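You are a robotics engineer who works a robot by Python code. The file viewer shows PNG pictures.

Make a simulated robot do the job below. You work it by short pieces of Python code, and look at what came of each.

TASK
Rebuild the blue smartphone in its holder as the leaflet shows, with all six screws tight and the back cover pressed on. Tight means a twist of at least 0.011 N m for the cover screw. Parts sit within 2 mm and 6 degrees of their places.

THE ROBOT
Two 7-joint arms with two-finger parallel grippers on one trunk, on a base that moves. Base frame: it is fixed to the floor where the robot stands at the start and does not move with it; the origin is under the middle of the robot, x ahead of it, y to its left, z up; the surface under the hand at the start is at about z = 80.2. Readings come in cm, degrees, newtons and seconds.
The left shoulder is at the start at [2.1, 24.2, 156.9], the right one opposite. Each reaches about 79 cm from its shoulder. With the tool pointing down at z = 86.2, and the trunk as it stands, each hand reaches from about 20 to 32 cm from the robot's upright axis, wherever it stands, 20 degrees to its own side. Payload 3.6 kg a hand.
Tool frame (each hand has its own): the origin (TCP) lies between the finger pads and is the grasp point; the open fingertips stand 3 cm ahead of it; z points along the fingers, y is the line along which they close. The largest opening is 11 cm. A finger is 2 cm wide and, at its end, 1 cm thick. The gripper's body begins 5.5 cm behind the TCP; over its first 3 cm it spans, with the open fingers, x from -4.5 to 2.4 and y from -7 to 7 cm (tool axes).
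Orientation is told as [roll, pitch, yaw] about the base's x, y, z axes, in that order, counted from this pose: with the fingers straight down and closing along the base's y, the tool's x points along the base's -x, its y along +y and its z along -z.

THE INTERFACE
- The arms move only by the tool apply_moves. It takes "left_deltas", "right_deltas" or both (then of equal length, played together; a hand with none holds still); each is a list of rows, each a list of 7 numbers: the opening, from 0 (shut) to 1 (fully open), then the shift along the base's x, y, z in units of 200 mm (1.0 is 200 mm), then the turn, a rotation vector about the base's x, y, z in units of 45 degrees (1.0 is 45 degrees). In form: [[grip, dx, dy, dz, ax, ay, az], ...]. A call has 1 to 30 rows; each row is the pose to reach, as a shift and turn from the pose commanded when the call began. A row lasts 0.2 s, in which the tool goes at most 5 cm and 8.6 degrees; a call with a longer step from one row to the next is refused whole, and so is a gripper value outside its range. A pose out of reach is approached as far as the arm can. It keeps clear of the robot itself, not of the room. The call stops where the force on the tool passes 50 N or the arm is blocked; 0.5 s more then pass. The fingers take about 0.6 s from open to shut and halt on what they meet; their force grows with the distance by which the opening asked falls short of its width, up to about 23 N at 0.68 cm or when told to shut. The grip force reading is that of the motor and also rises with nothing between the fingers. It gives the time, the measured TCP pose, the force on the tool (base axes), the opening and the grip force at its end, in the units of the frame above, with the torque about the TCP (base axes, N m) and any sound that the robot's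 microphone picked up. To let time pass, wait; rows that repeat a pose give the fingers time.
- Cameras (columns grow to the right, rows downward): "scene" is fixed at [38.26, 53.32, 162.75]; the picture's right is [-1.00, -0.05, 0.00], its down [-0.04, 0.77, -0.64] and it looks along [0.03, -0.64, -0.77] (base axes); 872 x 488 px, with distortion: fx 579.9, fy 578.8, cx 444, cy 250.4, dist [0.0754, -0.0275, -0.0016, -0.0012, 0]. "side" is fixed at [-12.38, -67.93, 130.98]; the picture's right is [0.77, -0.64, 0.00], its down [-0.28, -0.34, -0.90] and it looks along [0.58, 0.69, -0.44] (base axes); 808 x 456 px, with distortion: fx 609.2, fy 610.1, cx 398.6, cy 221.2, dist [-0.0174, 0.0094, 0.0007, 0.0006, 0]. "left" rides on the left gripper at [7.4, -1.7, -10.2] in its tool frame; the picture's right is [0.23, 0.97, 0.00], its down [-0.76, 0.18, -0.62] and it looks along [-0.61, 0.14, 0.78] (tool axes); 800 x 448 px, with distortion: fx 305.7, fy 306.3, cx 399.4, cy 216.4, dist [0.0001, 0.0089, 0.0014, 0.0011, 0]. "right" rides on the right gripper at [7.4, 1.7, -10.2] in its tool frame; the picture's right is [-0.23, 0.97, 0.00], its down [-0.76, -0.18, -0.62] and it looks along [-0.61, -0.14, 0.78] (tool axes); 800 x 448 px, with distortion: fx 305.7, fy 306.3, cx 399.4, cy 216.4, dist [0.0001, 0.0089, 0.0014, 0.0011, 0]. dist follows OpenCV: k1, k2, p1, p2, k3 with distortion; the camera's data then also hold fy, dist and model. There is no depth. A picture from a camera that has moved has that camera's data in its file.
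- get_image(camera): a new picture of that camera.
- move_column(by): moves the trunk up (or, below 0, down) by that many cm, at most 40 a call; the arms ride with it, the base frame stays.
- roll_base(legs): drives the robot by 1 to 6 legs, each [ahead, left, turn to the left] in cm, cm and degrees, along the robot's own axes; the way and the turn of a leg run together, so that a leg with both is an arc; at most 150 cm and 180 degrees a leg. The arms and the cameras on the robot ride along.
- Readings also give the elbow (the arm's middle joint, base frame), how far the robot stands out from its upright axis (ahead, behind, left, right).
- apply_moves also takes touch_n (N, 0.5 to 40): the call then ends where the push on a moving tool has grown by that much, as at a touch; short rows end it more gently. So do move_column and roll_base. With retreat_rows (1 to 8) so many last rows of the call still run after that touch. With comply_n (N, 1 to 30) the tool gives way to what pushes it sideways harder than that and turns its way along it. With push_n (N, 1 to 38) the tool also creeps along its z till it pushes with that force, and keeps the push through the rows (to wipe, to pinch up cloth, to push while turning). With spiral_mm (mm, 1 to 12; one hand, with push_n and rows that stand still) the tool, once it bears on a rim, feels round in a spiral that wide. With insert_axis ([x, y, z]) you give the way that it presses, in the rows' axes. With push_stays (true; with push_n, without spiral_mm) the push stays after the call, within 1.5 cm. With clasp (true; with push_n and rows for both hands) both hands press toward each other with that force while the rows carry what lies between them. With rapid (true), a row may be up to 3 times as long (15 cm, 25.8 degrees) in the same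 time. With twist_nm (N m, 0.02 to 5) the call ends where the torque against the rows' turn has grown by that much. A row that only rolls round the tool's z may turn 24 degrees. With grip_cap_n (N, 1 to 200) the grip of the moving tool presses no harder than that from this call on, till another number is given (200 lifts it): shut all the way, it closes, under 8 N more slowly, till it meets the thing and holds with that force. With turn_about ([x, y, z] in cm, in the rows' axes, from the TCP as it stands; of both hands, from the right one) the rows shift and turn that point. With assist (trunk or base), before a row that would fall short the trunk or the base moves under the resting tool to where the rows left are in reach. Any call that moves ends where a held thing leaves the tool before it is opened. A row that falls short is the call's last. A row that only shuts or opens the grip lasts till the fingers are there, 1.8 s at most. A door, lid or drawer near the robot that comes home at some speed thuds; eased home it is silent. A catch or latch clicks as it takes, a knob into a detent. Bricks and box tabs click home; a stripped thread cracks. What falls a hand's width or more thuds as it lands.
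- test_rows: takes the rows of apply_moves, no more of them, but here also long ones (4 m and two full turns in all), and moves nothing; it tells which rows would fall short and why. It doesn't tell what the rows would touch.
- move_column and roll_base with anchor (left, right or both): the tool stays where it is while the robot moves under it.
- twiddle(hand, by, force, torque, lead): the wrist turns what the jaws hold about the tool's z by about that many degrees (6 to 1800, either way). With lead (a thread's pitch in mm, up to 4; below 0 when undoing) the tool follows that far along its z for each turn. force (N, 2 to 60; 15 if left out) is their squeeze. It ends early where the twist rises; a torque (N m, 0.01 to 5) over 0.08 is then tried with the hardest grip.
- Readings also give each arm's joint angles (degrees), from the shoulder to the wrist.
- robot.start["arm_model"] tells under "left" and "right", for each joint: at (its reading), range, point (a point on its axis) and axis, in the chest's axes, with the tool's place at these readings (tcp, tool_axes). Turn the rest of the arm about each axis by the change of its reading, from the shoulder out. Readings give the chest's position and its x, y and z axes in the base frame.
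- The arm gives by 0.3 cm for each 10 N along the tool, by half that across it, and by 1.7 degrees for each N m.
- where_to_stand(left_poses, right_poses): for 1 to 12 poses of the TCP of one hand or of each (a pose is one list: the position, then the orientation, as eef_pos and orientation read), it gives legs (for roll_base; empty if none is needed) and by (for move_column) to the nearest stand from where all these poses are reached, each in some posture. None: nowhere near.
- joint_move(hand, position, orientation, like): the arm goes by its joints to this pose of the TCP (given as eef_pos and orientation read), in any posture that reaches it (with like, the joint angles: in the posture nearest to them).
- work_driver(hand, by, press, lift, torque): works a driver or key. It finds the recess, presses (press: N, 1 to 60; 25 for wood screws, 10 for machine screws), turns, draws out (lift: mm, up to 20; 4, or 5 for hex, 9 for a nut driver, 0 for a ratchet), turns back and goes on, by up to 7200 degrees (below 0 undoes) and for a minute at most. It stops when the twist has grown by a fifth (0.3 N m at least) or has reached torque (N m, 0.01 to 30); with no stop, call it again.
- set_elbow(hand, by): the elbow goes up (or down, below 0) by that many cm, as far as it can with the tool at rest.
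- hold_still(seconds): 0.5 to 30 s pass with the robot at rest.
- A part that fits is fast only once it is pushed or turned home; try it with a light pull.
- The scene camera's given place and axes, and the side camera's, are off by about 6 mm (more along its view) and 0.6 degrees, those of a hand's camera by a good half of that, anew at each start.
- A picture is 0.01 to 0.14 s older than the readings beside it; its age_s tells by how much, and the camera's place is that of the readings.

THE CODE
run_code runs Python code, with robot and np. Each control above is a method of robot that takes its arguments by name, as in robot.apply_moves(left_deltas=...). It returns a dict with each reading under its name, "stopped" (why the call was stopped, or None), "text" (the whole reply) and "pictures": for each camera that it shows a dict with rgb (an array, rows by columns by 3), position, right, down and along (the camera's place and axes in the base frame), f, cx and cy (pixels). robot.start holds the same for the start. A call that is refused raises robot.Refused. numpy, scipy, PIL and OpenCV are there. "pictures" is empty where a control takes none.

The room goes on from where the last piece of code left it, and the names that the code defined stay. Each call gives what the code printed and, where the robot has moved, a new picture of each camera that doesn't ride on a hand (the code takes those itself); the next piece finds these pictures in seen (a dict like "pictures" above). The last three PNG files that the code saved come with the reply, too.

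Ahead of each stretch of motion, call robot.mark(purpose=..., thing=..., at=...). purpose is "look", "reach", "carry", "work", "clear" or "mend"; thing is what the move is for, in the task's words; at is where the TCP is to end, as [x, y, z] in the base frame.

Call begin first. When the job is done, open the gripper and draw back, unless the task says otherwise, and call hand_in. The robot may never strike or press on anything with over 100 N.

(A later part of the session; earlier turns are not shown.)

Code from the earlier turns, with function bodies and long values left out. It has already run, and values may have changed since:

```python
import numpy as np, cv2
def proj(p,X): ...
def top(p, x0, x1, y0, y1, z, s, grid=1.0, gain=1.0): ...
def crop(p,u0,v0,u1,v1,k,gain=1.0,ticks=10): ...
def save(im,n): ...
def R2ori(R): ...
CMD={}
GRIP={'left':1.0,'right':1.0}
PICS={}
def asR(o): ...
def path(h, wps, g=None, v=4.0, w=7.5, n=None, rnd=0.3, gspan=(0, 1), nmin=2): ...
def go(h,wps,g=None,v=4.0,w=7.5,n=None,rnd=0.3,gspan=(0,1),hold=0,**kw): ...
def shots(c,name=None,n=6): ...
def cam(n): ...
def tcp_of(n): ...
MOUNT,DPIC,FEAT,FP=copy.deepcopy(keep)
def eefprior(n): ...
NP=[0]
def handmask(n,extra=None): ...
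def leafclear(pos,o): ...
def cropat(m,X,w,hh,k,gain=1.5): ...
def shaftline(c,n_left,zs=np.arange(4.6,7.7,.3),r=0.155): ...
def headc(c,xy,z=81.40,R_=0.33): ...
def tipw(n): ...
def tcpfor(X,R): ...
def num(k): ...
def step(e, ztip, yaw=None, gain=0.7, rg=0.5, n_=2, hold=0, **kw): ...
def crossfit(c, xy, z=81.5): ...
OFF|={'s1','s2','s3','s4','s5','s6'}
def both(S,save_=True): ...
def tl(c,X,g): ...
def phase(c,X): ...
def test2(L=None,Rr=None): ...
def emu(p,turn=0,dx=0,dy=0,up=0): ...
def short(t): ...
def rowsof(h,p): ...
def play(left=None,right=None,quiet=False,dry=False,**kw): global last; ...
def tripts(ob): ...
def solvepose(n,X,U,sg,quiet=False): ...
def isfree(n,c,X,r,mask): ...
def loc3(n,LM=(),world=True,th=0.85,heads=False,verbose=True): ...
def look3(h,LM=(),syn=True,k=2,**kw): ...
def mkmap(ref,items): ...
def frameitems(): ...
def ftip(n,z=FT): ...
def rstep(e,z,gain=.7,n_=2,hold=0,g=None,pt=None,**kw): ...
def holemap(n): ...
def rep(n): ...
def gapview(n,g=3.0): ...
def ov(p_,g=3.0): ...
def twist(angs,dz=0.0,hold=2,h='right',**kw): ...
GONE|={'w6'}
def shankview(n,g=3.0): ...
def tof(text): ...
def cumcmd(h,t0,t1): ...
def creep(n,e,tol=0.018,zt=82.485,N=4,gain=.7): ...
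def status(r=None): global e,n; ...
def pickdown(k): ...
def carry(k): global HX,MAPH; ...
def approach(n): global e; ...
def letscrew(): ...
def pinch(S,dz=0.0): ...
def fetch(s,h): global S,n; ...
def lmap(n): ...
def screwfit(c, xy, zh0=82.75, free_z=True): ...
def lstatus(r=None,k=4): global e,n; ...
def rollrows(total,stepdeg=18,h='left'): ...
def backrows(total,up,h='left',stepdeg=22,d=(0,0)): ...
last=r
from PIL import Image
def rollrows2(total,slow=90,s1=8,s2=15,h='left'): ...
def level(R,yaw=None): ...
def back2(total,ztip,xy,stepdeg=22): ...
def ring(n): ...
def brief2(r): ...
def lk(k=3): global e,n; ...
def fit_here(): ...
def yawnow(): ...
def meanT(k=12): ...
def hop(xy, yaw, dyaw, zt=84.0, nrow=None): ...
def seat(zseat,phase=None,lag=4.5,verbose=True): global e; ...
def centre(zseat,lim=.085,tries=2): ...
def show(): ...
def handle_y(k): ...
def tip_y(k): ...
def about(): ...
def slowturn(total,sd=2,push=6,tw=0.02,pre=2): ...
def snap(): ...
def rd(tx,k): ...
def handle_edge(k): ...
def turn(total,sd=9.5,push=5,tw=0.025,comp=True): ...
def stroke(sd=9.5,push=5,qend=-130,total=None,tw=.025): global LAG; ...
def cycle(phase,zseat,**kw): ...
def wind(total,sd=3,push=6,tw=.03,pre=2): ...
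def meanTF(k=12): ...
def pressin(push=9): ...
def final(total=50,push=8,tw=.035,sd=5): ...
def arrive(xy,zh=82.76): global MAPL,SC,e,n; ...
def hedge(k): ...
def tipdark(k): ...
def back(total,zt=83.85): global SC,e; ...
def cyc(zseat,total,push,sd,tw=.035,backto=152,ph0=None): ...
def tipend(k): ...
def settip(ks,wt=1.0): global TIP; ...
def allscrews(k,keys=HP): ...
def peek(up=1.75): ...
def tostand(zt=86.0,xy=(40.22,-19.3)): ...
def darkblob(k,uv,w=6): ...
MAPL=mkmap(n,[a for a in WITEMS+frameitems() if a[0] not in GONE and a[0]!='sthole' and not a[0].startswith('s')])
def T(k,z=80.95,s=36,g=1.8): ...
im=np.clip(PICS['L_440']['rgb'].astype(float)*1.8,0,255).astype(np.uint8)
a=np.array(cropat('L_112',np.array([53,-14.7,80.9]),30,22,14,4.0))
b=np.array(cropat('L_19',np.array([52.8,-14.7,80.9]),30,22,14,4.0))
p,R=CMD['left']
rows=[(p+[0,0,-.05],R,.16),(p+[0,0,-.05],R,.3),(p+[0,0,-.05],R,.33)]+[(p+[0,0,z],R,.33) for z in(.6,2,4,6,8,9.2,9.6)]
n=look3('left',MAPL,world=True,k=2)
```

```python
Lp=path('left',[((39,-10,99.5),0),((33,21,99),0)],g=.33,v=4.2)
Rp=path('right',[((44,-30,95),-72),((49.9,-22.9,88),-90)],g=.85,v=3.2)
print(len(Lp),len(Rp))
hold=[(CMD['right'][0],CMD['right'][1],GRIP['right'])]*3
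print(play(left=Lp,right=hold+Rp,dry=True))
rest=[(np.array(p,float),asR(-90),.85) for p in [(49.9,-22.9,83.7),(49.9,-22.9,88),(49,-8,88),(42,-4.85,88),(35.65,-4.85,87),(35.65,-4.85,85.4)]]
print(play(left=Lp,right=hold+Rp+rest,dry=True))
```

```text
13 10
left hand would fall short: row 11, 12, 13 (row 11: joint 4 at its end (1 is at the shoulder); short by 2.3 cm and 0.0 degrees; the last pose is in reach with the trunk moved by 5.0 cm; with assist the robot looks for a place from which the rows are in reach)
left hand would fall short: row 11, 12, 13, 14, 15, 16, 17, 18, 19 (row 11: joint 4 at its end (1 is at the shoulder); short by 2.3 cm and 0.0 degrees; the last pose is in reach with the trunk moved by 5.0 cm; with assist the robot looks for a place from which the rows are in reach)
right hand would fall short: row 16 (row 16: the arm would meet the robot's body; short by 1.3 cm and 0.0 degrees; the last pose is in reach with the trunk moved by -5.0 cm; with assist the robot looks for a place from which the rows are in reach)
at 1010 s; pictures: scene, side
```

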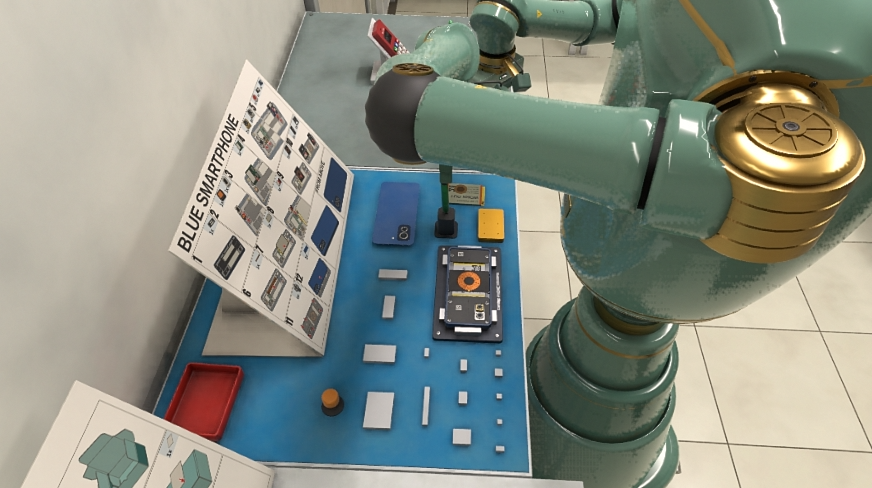

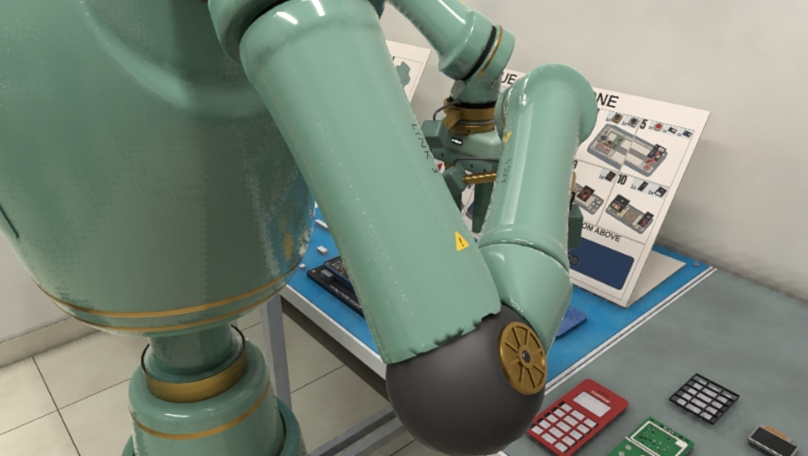

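```python
Lp=path('left',[((39.5,-10,99.5),0),((40,24,96),0)],g=.33,v=4.2)
for rest_ in ([(49.9,-22.9,83.7),(49.9,-22.9,88),(48,-16,88.5),(46.3,-9,88.5),(41,-6,88),(35.65,-4.85,87),(35.65,-4.85,85.4)],):
    rest=[(np.array(p,float),asR(-90),.85) for p in rest_]
    print(len(Lp),play(left=Lp,right=hold+Rp+rest,dry=True))
    presses=[(np.array(p,float),asR(-90),0) for p in [(35.65,1,85.7),(35.65,-11,85.7),(38.5,1,85.7),(38.5,-11,85.7),(32.8,-11,85.7),(32.8,-2,85.7)]]
    print(play(left=Lp,right=hold+Rp+rest+presses,dry=True))
print(leafclear((49.9,-22.9,83.7),-90))
```

```text
13 every row is in reach
every row is in reach
6.39
at 1010 s; pictures: scene, side
```

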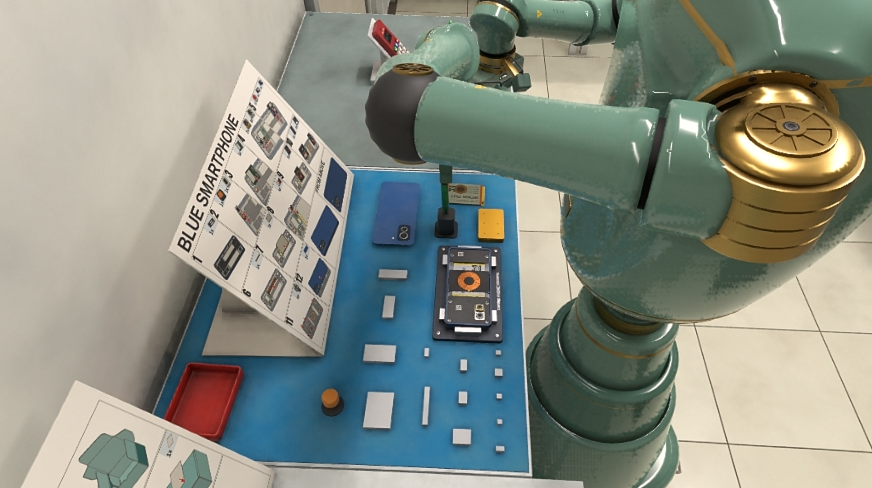

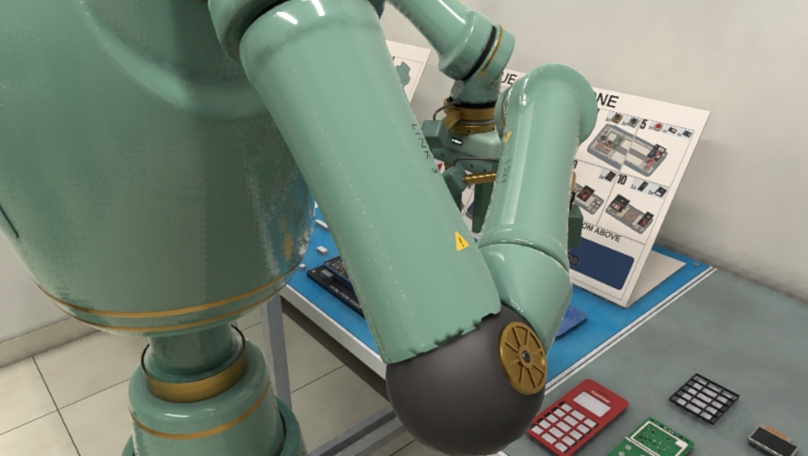

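```python
robot.mark(purpose='reach',thing='back cover',at=[49.9,-22.85,83.8])
r=play(left=Lp,right=hold+Rp)
n=look3('right',(),world=True,k=6)
im=np.clip(PICS[n]['rgb'].astype(float)*1.5,0,255).astype(np.uint8); Image.fromarray(im).resize((1600,896),Image.LANCZOS).save('b.png')
```

```text
left t 1013.4 pos [40.06, 23.84, 95.88] ori [0.1, -0.2, 0.1] F [-0.4, 0.3, 0.2] gap 3.67 gF 0.0 q [89, 71, -122, 129, 85, -76, 92]
  right t 1013.4 pos [49.83, -23.11, 87.96] ori [-0.3, -0.5, -90.1] F [0.1, 0.2, -0.4] gap 9.35 gF 0.1 q [22, 3, -20, 88, 140, 133, -123]
  >> left joints allow a turn about the tool's z of: [260.0, -80.0]
  >> right joints allow a turn about the tool's z of: [50.0, -70.0]
Traceback (most recent call last):
  File "code239", line 37, in look3
    pose=loc3(n,LM,**kw)
  File "code239", line 31, in loc3
    e=solvepose(n,X,U,sg)
  File "code239", line 7, in solvepose
    for k in(8,1): d=least_squares(res,d,args=(k,)).x
                     ~~~~~~~~~~~~~^^^^^^^^^^^^^^^^^
  File "code239", line 4, in res
    e=(proj(adj(PICS[n],MOUNT[h]+d),X)-U)/sg; a=np.linalg.norm(e,axis=1,keepdims=True)/k
       ~~~~^^^^^^^^^^^^^^^^^^^^^^^^^^^
ValueError: cannot reshape array of size 0 into shape (2,)
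at 1013 s; pictures: scene, side
```

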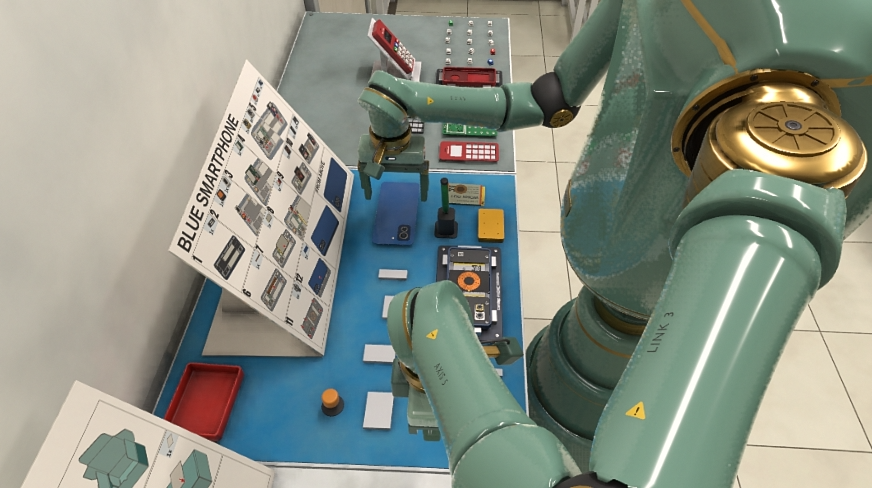

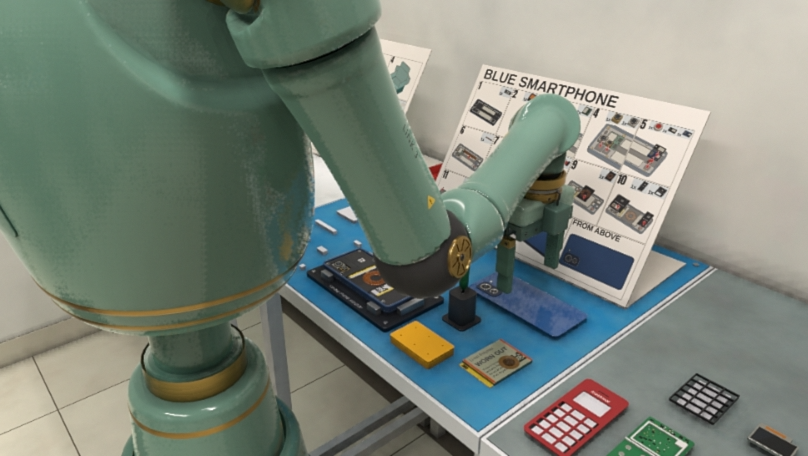

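```python
n=[k for k in PICS if k.startswith('R_')][-1]; print(n,last['right_elbow'],tcp_of(n))
im=np.clip(PICS[n]['rgb'].astype(float)*1.5,0,255).astype(np.uint8); Image.fromarray(im).resize((1600,896),Image.LANCZOS).save('b.png')
c=cam(n); print([(k,proj(c,f['X']).round(0).tolist()) for k,f in FEAT.items() if k not in OFF and 0<proj(c,f['X'])[0]<800 and 0<proj(c,f['X'])[1]<448])
print(OFF, GONE)
```

```text
R_461 [22.28, -30.41, 102.45] (array([ 49.83112242, -23.02097209,  87.96077893]), array([[ 0.00195393,  0.99998472, -0.00517071],
       [ 0.99996112, -0.00199829, -0.00858869],
       [-0.00859889, -0.00515372, -0.99994975]]))
[('lens', [333.0, 16.0]), ('worn', [274.0, 245.0]), ('c7', [88.0, 10.0]), ('c8', [9.0, 35.0]), ('wornR', [273.0, 245.0]), ('corner', [195.0, 299.0])]
{'s3', 'e_wTb', 'b4', 'q12', 'fx1n', 'e_fc', 'fx2n', 'tp2', 'bh1', 'q4', 'b1', 'q5', 'tp1', 'q2', 'e_mot', 'bq', 's4', 'fx2', 'q3', 'q10', 'bh2', 'b3', 'q1', 'e_spk', 'q8', 'e_c1', 'e_wLb', 'coil', 'q13', 'e_mb', 'usk', 'e_bayB', 'q7', 'spk', 'tp3', 'b6', 'pk6', 's2', 'e_c2', 's6', 'upt', 'c9', 'b2', 'e_ear', 'e_usb', 'pk5', 'e_wRb', 'pk2', 'tpq', 'pk3', 's5', 'fx1', 'b5', 'pk4', 'e_ch', 'q11', 's1', 'pk1', 'bqn', 'bpq', 'q6', 'q9', 'bt', 'tp4', 'e_wL', 'e_wBb'} {'w5', 's3', 'w3', 's6', 's1', 'w2', 'w6', 'w4', 's4', 's5', 'w1', 's2'}
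at 1013 s; pictures: b.png
```

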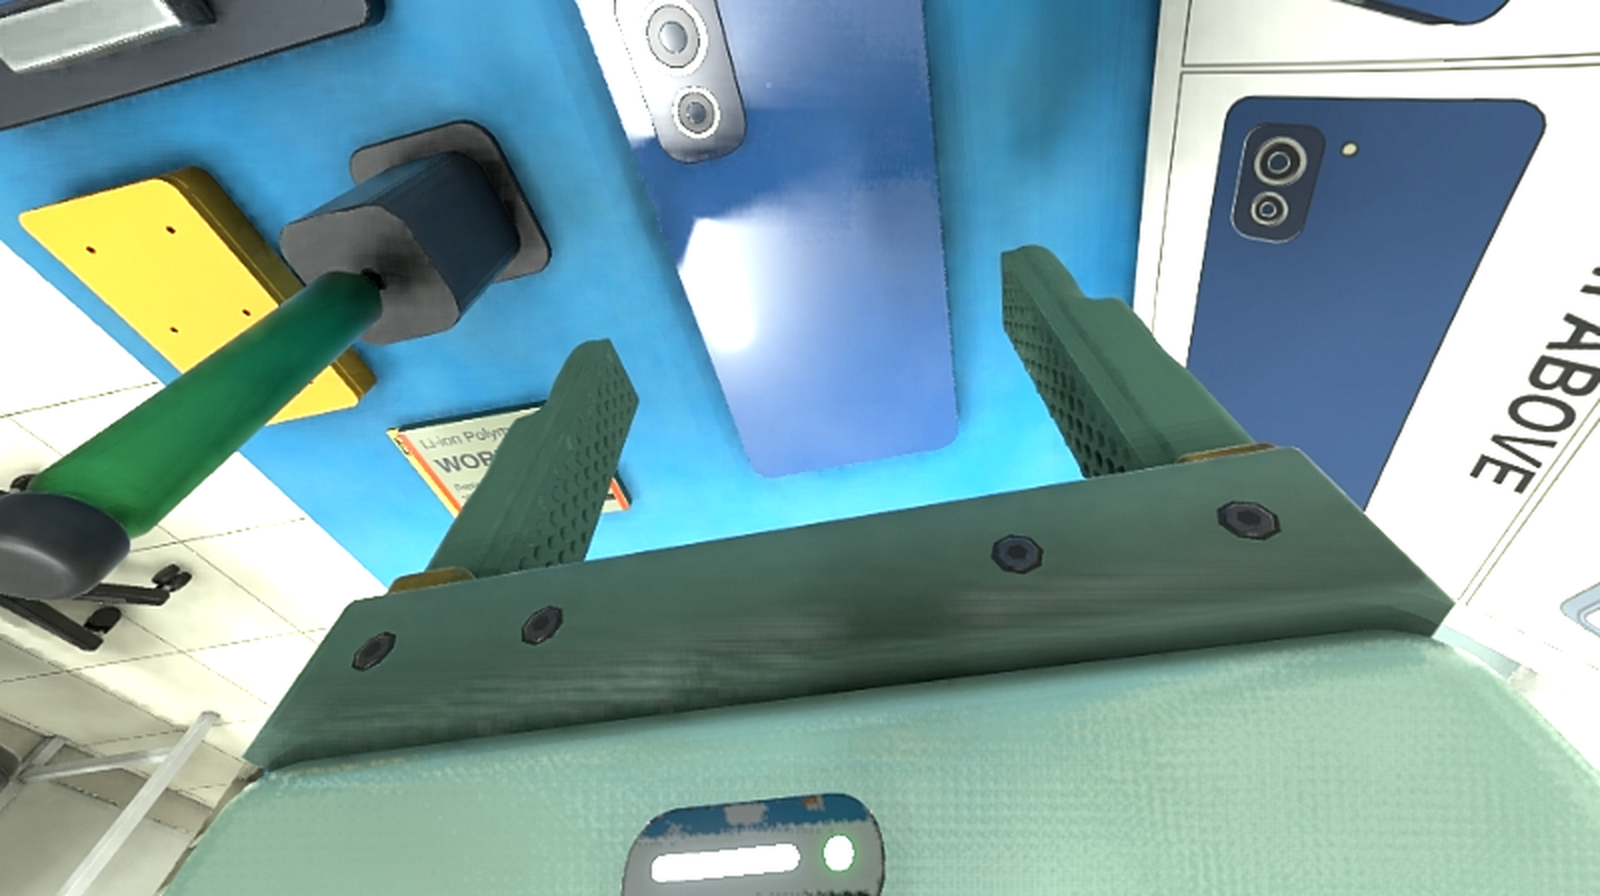

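```python
from scipy.ndimage import map_coordinates, gaussian_filter1d
def samp(c,P):
    uv=proj(c,P.reshape(-1,3)); ok=(uv[:,0]>1)&(uv[:,0]<c['rgb'].shape[1]-2)&(uv[:,1]>1)&(uv[:,1]<c['rgb'].shape[0]-2)
    v=np.stack([map_coordinates(c['rgb'][...,k].astype(float),[uv[:,1],uv[:,0]],order=1) for k in range(3)],-1)
    return v.reshape(P.shape),ok.reshape(P.shape[:-1])
def cedge(c,A,B,out,z,w=.35,feat=None):
    """edge between cover (inside) and mat (outside) along A-B; returns its offset along out"""
    A=np.array(A,float);B=np.array(B,float);out=np.array(out,float); s=np.linspace(0,1,25)[:,None,None]; o=np.arange(-w,w+1e-6,.01)
    P=np.concatenate([A+(B-A)*s+o[None,:,None]*out,np.full((25,len(o),1),z)],-1); v,ok=samp(c,P)
    if not ok.all(): return np.nan,None
    v=v.mean(0); f=(v[:,1]-v[:,0]) if feat is None else feat(v)
    R_=v[:,0]; a,b=R_[:12].mean(),R_[-12:].mean(); g=np.clip((R_-b)/(a-b),0,1.0)
    d=np.gradient(gaussian_filter1d(R_,2)); i=int(np.argmin(d)); lo,hi=max(0,i-10),min(len(o),i+11); wt=np.clip(-d[lo:hi]-.3*-d[i],0,None)
    return (o[lo:hi]*wt).sum()/wt.sum(),(round(a),round(b))
for k in (n,'L_460','L_457','L_440','L_112','L_19'):
    c=cam(k); print(k,c['position'].round(1))
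    for nm,A,B,out in (('-x',(46.03,-17),(46.03,-19),(-1,0)),('-x',(46.03,-20),(46.03,-22),(-1,0)),('-x',(46.03,-27),(46.03,-29.5),(-1,0)),('+x',(53.8,-16),(53.8,-18),(1,0)),('+x',(53.8,-20),(53.8,-22),(1,0)),('+x',(53.8,-27),(53.8,-29.5),(1,0)),('+y',(50.6,-14.62),(52.8,-14.62),(0,1)),('-y',(48,-31.05),(52,-31.05),(0,-1))):
        mid=np.r_[(np.array(A)+B)/2,80.95]
        if not isfree(k,c,mid,.5,handmask(k)): continue
        o,lv=cedge(c,A,B,out,80.95)
        if lv: print('   ',nm,(np.array(A)+B)/2,'->',np.round((np.array(A)+o*np.array(out))@np.abs(out),3),lv)
save(top(cam(n),44,56,-33,-14,80.95,60,gain=1.3),'a.png')
```

```text
R_461 [ 51.4 -15.7  98.2]
    -x [ 46.03 -18.  ] -> 46.131 (162, 44)
    -x [ 46.03 -21.  ] -> 46.066 (39, 39)
    -x [ 46.03 -28.25] -> 46.067 (95, 53)
    +x [ 53.8 -21. ] -> 53.872 (40, 32)
    +x [ 53.8  -28.25] -> 53.814 (68, 47)
    -y [ 50.   -31.05] -> -31.245 (76, 61)
L_460 [ 32.5 -20.7 108.4]
    -x [ 46.03 -18.  ] -> 46.056 (24, 16)
    -x [ 46.03 -28.25] -> 45.949 (45, 11)
    +x [ 53.8 -17. ] -> 53.919 (38, 26)
    +y [ 51.7  -14.62] -> -14.661 (37, 19)
    -y [ 50.   -31.05] -> -31.17 (44, 24)
L_457 [ 32.6 -20.8 104.3]
    -x [ 46.03 -18.  ] -> nan (8, 10)
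    -x [ 46.03 -28.25] -> 45.94 (46, 6)
    +x [ 53.8 -17. ] -> 53.859 (7, 6)
    +x [ 53.8  -28.25] -> 53.895 (41, 32)
    -y [ 50.   -31.05] -> -31.179 (44, 25)
L_440 [ 32.7 -16.2 100.7]
    -x [ 46.03 -18.  ] -> 45.983 (38, 3)
    -x [ 46.03 -21.  ] -> 45.95 (43, 2)
    +x [ 53.8 -17. ] -> 53.921 (42, 27)
    +x [ 53.8 -21. ] -> 53.909 (40, 34)
    +x [ 53.8  -28.25] -> 53.813 (40, 30)
    +y [ 51.7  -14.62] -> -14.657 (41, 25)
L_112 [56.6  0.1 94.6]
    -x [ 46.03 -18.  ] -> 45.873 (28, 32)
    -x [ 46.03 -21.  ] -> 45.889 (39, 31)
    +x [ 53.8 -17. ] -> 53.817 (39, 8)
    +y [ 51.7  -14.62] -> -14.649 (41, 2)
L_19 [49.3 -8.9 98.4]
    +x [ 53.8 -17. ] -> 53.809 (54, 28)
    +x [ 53.8 -21. ] -> 53.809 (40, 32)
    +y [ 51.7  -14.62] -> -14.649 (47, 9)
at 1013 s; pictures: a.png
```

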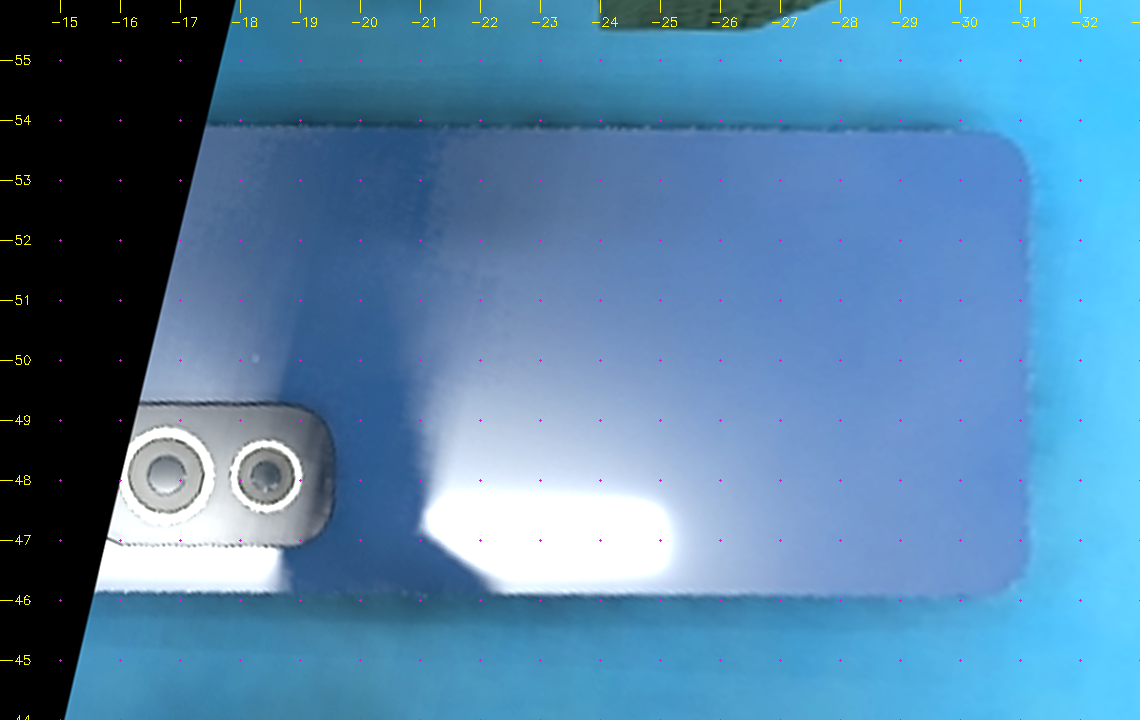

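```python
CMD['right']=tcp_of(n); NC0=n
r=go('right',[((49.98,-22.72,85.2),-90.4),((49.98,-22.72,83.8),-90.4)],g=.80,v=1.1,hold=1)
NP[0]+=1; n='R_%d'%NP[0]; p_=shots('right',n,6); p_['hand']='right'; DPIC[n]=eefprior(n)/2
print(n,tcp_of(n)[0].round(3),np.round(R2ori(tcp_of(n)[1]),2))
im=np.clip(PICS[n]['rgb'].astype(float)*1.5,0,255).astype(np.uint8); Image.fromarray(im).resize((1600,896),Image.LANCZOS).save('b.png')
save(top(cam(n),44,56,-33,-14,80.95,60,gain=1.3),'a.png')
```

```text
right t 1016.0 pos [49.88, -22.88, 83.7] ori [0.0, 0.0, -90.1] F [-0.7, -1.0, 0.1] gap 8.85 gF 0.0 q [20, -2, -16, 80, 142, 120, -120]
  >> right joints allow a turn about the tool's z of: [30.0, -70.0]
R_462 [ 49.865 -22.912  83.74 ] [ -0.01   0.04 -90.08]
at 1016 s; pictures: scene, side, b.png, a.png
```

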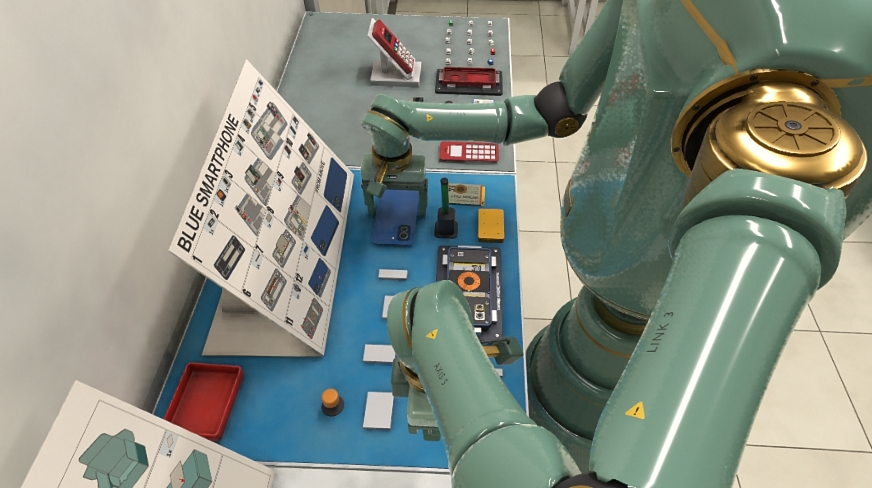

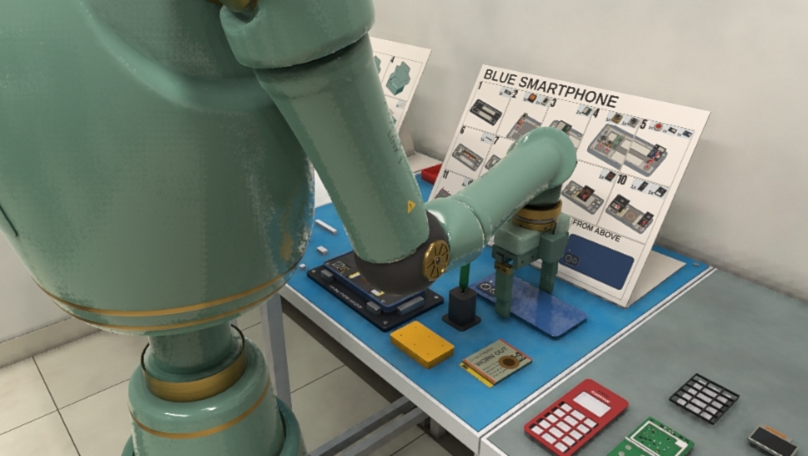

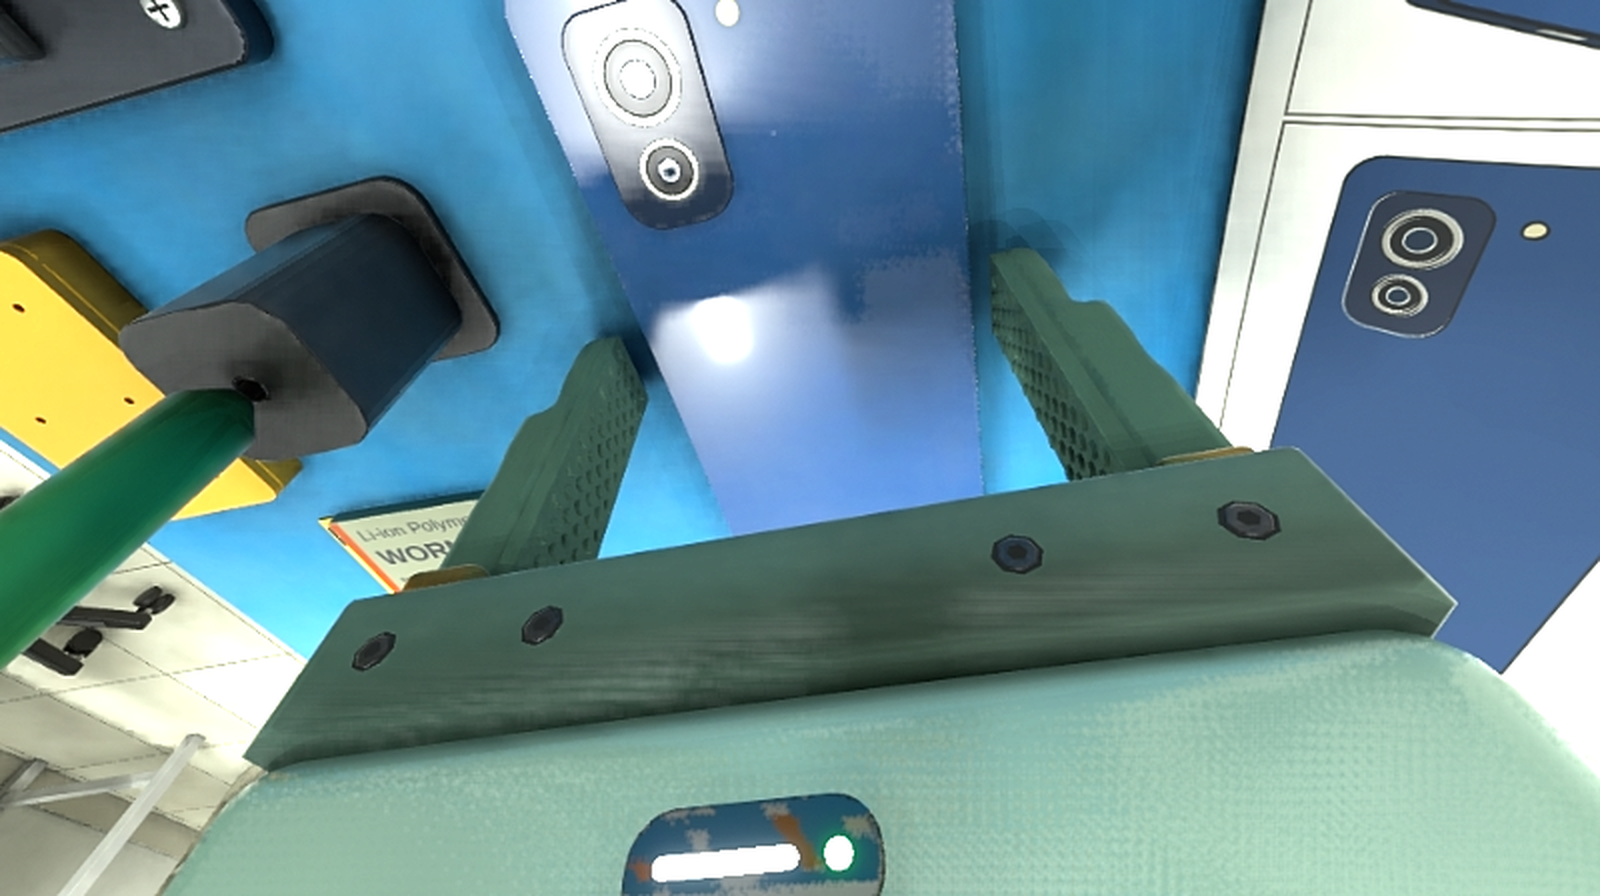

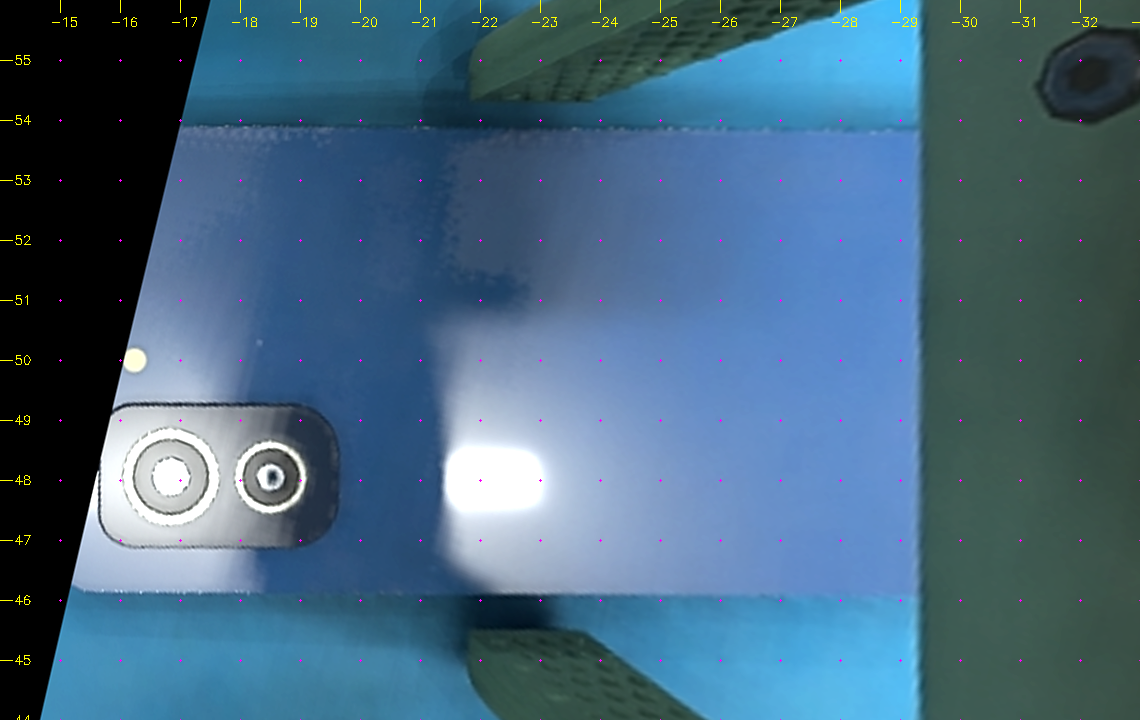

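```python
def rlook(k=6,LM=(),world=False):
    global n
    NP[0]+=1; n='R_%d'%NP[0]; p_=shots('right',n,k); p_['hand']='right'; DPIC[n]=eefprior(n)/2
    return n
CMD['right']=tcp_of(n); NC1=n
p,R=CMD['right']; q=p+[.09,0,0]
r=play(right=[(q,R,.76),(q,R,0.0),(q,R,0.0),(q,R,0.0)],grip_cap_n=10)
rlook(); NC2=n; print(tcp_of(n)[0].round(3))
save(top(cam(n),44,56,-33,-14,80.95,60,gain=1.3),'a.png')
```

```text
right t 1017.3 pos [49.77, -22.71, 83.83] ori [-0.1, 0.1, -90.2] F [0.5, 0.6, 0.0] gap 7.75 gF 8.6 q [20, -2, -16, 80, 142, 120, -120]
  >> left_mean force: [0.05, 0.29, 0.07]
  >> right_mean force: [-0.14, 0.49, 0.24]
  >> right joints allow a turn about the tool's z of: [30.0, -70.0]
[ 49.861 -22.723  83.81 ]
at 1017 s; pictures: scene, side, a.png
```

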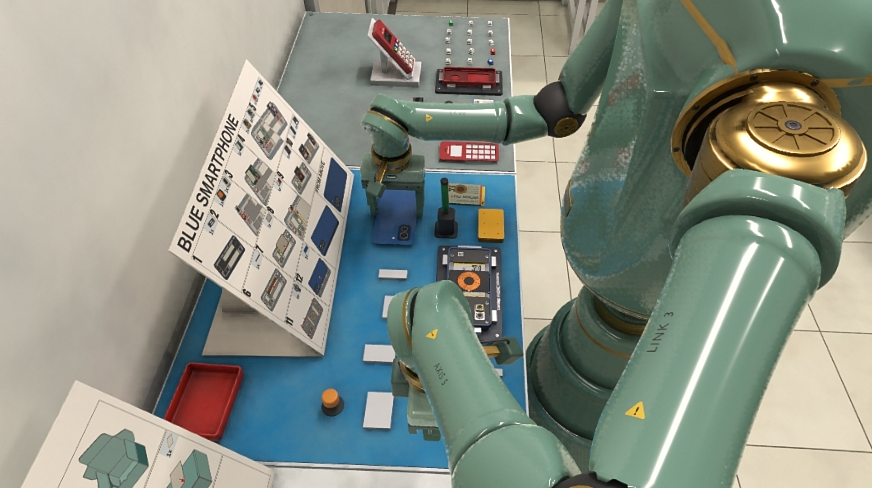

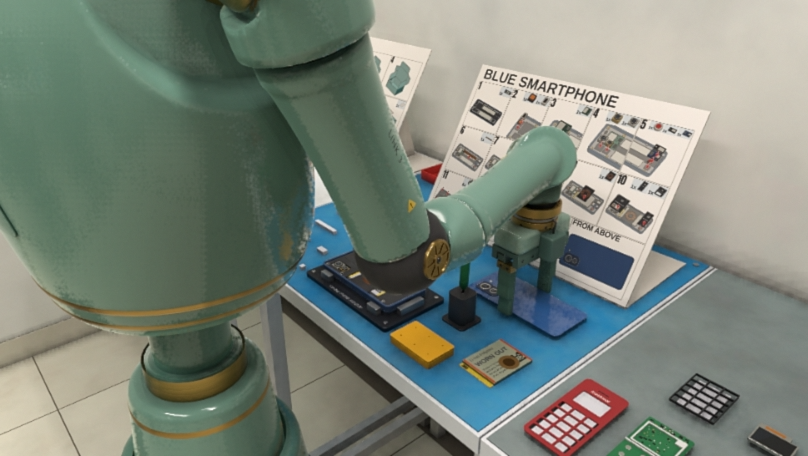

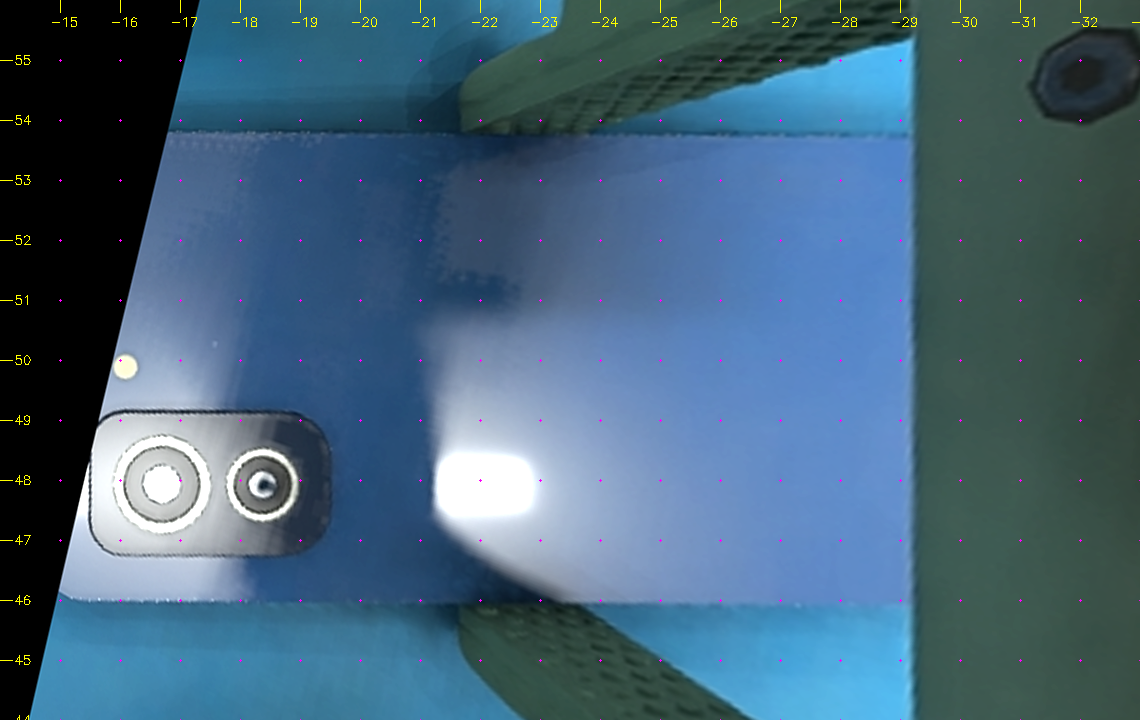

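```python
OFF|={'flash','lens'}; GONE|={'mflash','mlens'}
robot.mark(purpose='carry',thing='back cover',at=[35.65,-4.7,85.6])
CMD['right']=tcp_of(n); p,R=CMD['right']
r=play(right=[(p+[0,0,z],R,0.0) for z in(.2,.6,1.2,1.9,2.3)])
rlook(); NC3=n; p1,R1=tcp_of(n); print(p1.round(3))
def toolview(k,zt,x0=-8,x1=9,y0=-6,y1=6,s=60,gain=1.3):
    c=cam(k); p,R=tcp_of(k); X,Y=np.meshgrid(np.arange(x1,x0,-1/s),np.arange(y1,y0,-1/s))
    P=p+X[...,None]*R[:,0]+Y[...,None]*R[:,1]+zt*R[:,2]; v,ok=samp(c,P); return np.clip(v*ok[...,None]*gain,0,255).astype(np.uint8)
A=toolview(NC2,2.82); B=toolview(n,2.82)
save(np.vstack([A[90:630],B[90:630]]),'a.png')
```

```text
right t 1018.6 pos [49.97, -22.79, 86.11] ori [-0.1, 0.0, -90.2] F [0.1, 0.0, -0.2] gap 7.75 gF 8.4 q [21, 0, -18, 84, 141, 127, -122]
  >> right joints allow a turn about the tool's z of: [40.0, -70.0]
[ 50.022 -22.765  86.083]
at 1019 s; pictures: scene, side, a.png
```

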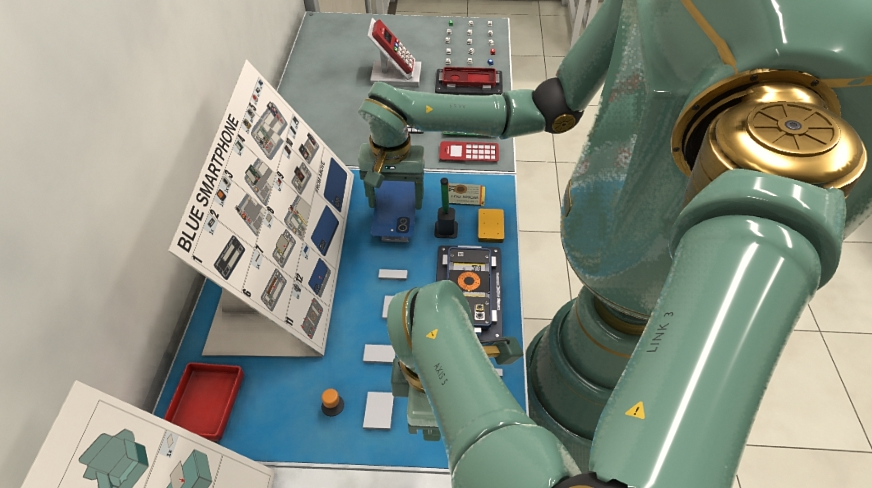

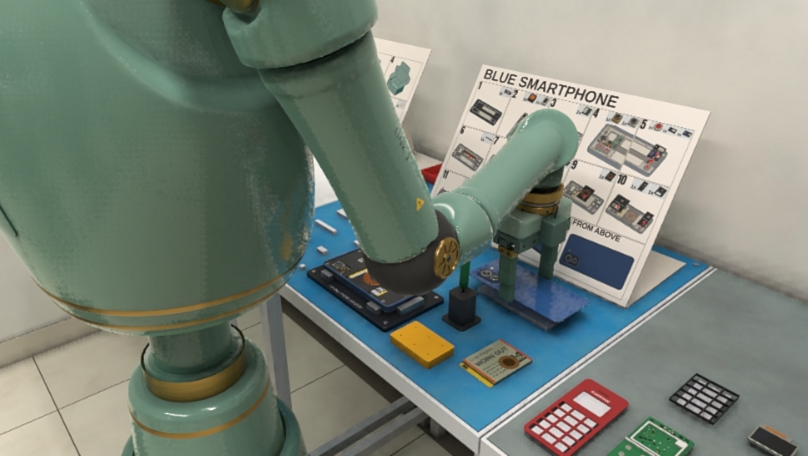

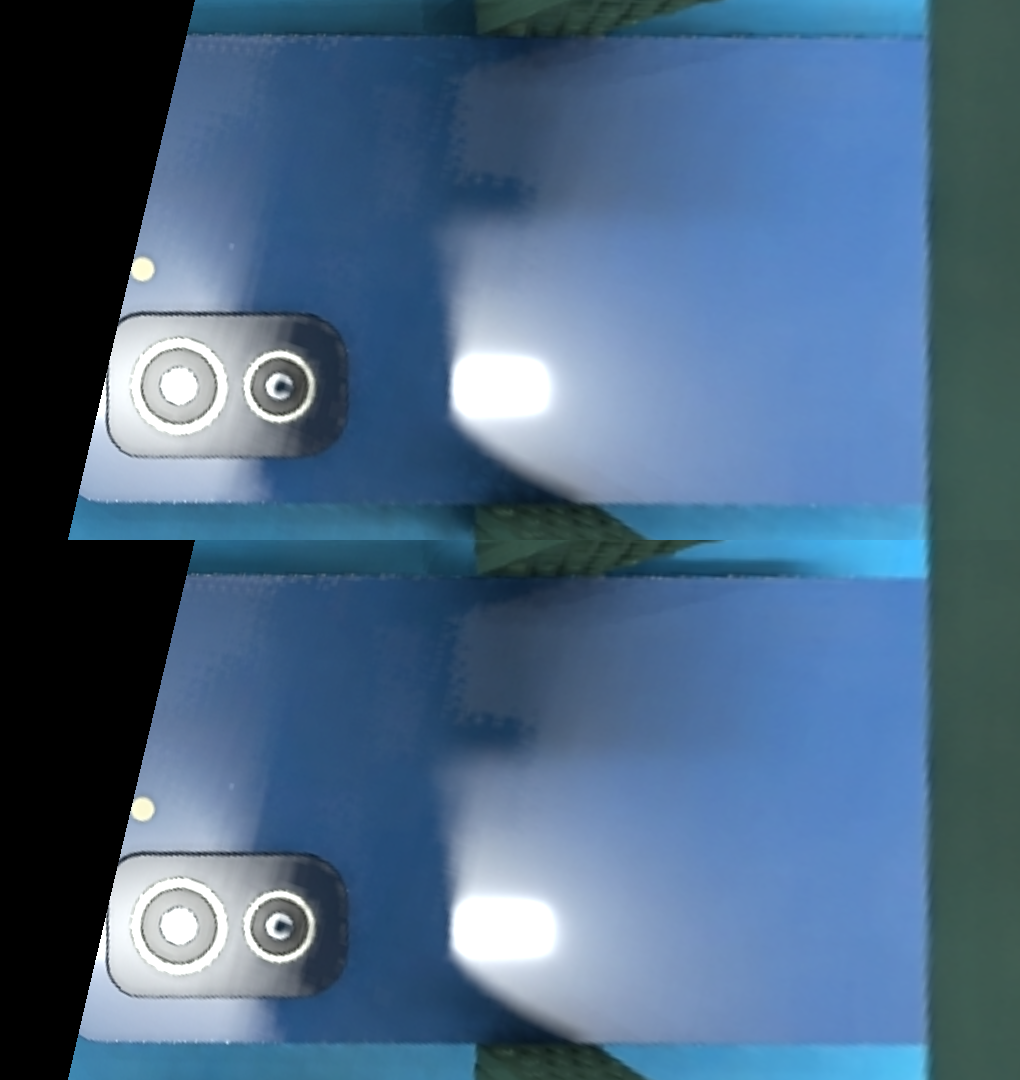

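```python
COV=np.array([-.21,.008,2.82]); COVA=0.16
CMD['right']=tcp_of(n)
Rp=path('right',[((49.6,-20,87.6),-90.2),((48.5,-14.5,87.7),-90.2),((46.2,-8.8,87.6),-90.2),((43.3,-6.2,87.2),-90.2)],g=0.0,v=2.2)
print(len(Rp),[p.round(1).tolist() for p,R,g in Rp]); tx=play(right=Rp,dry=True); print(tx)
if 'every row' in tx:
    r=play(right=Rp); print(r['right_elbow'])
    rlook(8); print(n,tcp_of(n)[0].round(3))
    im=np.clip(PICS[n]['rgb'].astype(float)*1.5,0,255).astype(np.uint8); Image.fromarray(im).resize((1600,896),Image.LANCZOS).save('b.png')
```

```text
12 [[50.0, -22.5, 86.2], [49.9, -21.7, 86.7], [49.6, -20.2, 87.4], [49.2, -18.2, 87.6], [48.8, -16.0, 87.7], [48.2, -13.9, 87.7], [47.4, -11.9, 87.7], [46.6, -9.8, 87.6], [45.4, -8.1, 87.5], [44.3, -7.1, 87.3], [43.5, -6.4, 87.2], [43.3, -6.2, 87.2]]
every row is in reach
  right t 1021.3 pos [43.35, -6.26, 87.29] ori [-0.1, 0.2, -90.2] F [0.2, 0.0, -0.2] gap 7.75 gF 8.7 q [19, -8, -41, 87, 138, 130, -99]
  >> right joints allow a turn about the tool's z of: [0.0, -90.0]
[20.45, -23.71, 102.08]
R_465 [43.328 -6.232 87.211]
at 1021 s; pictures: scene, side, b.png
```

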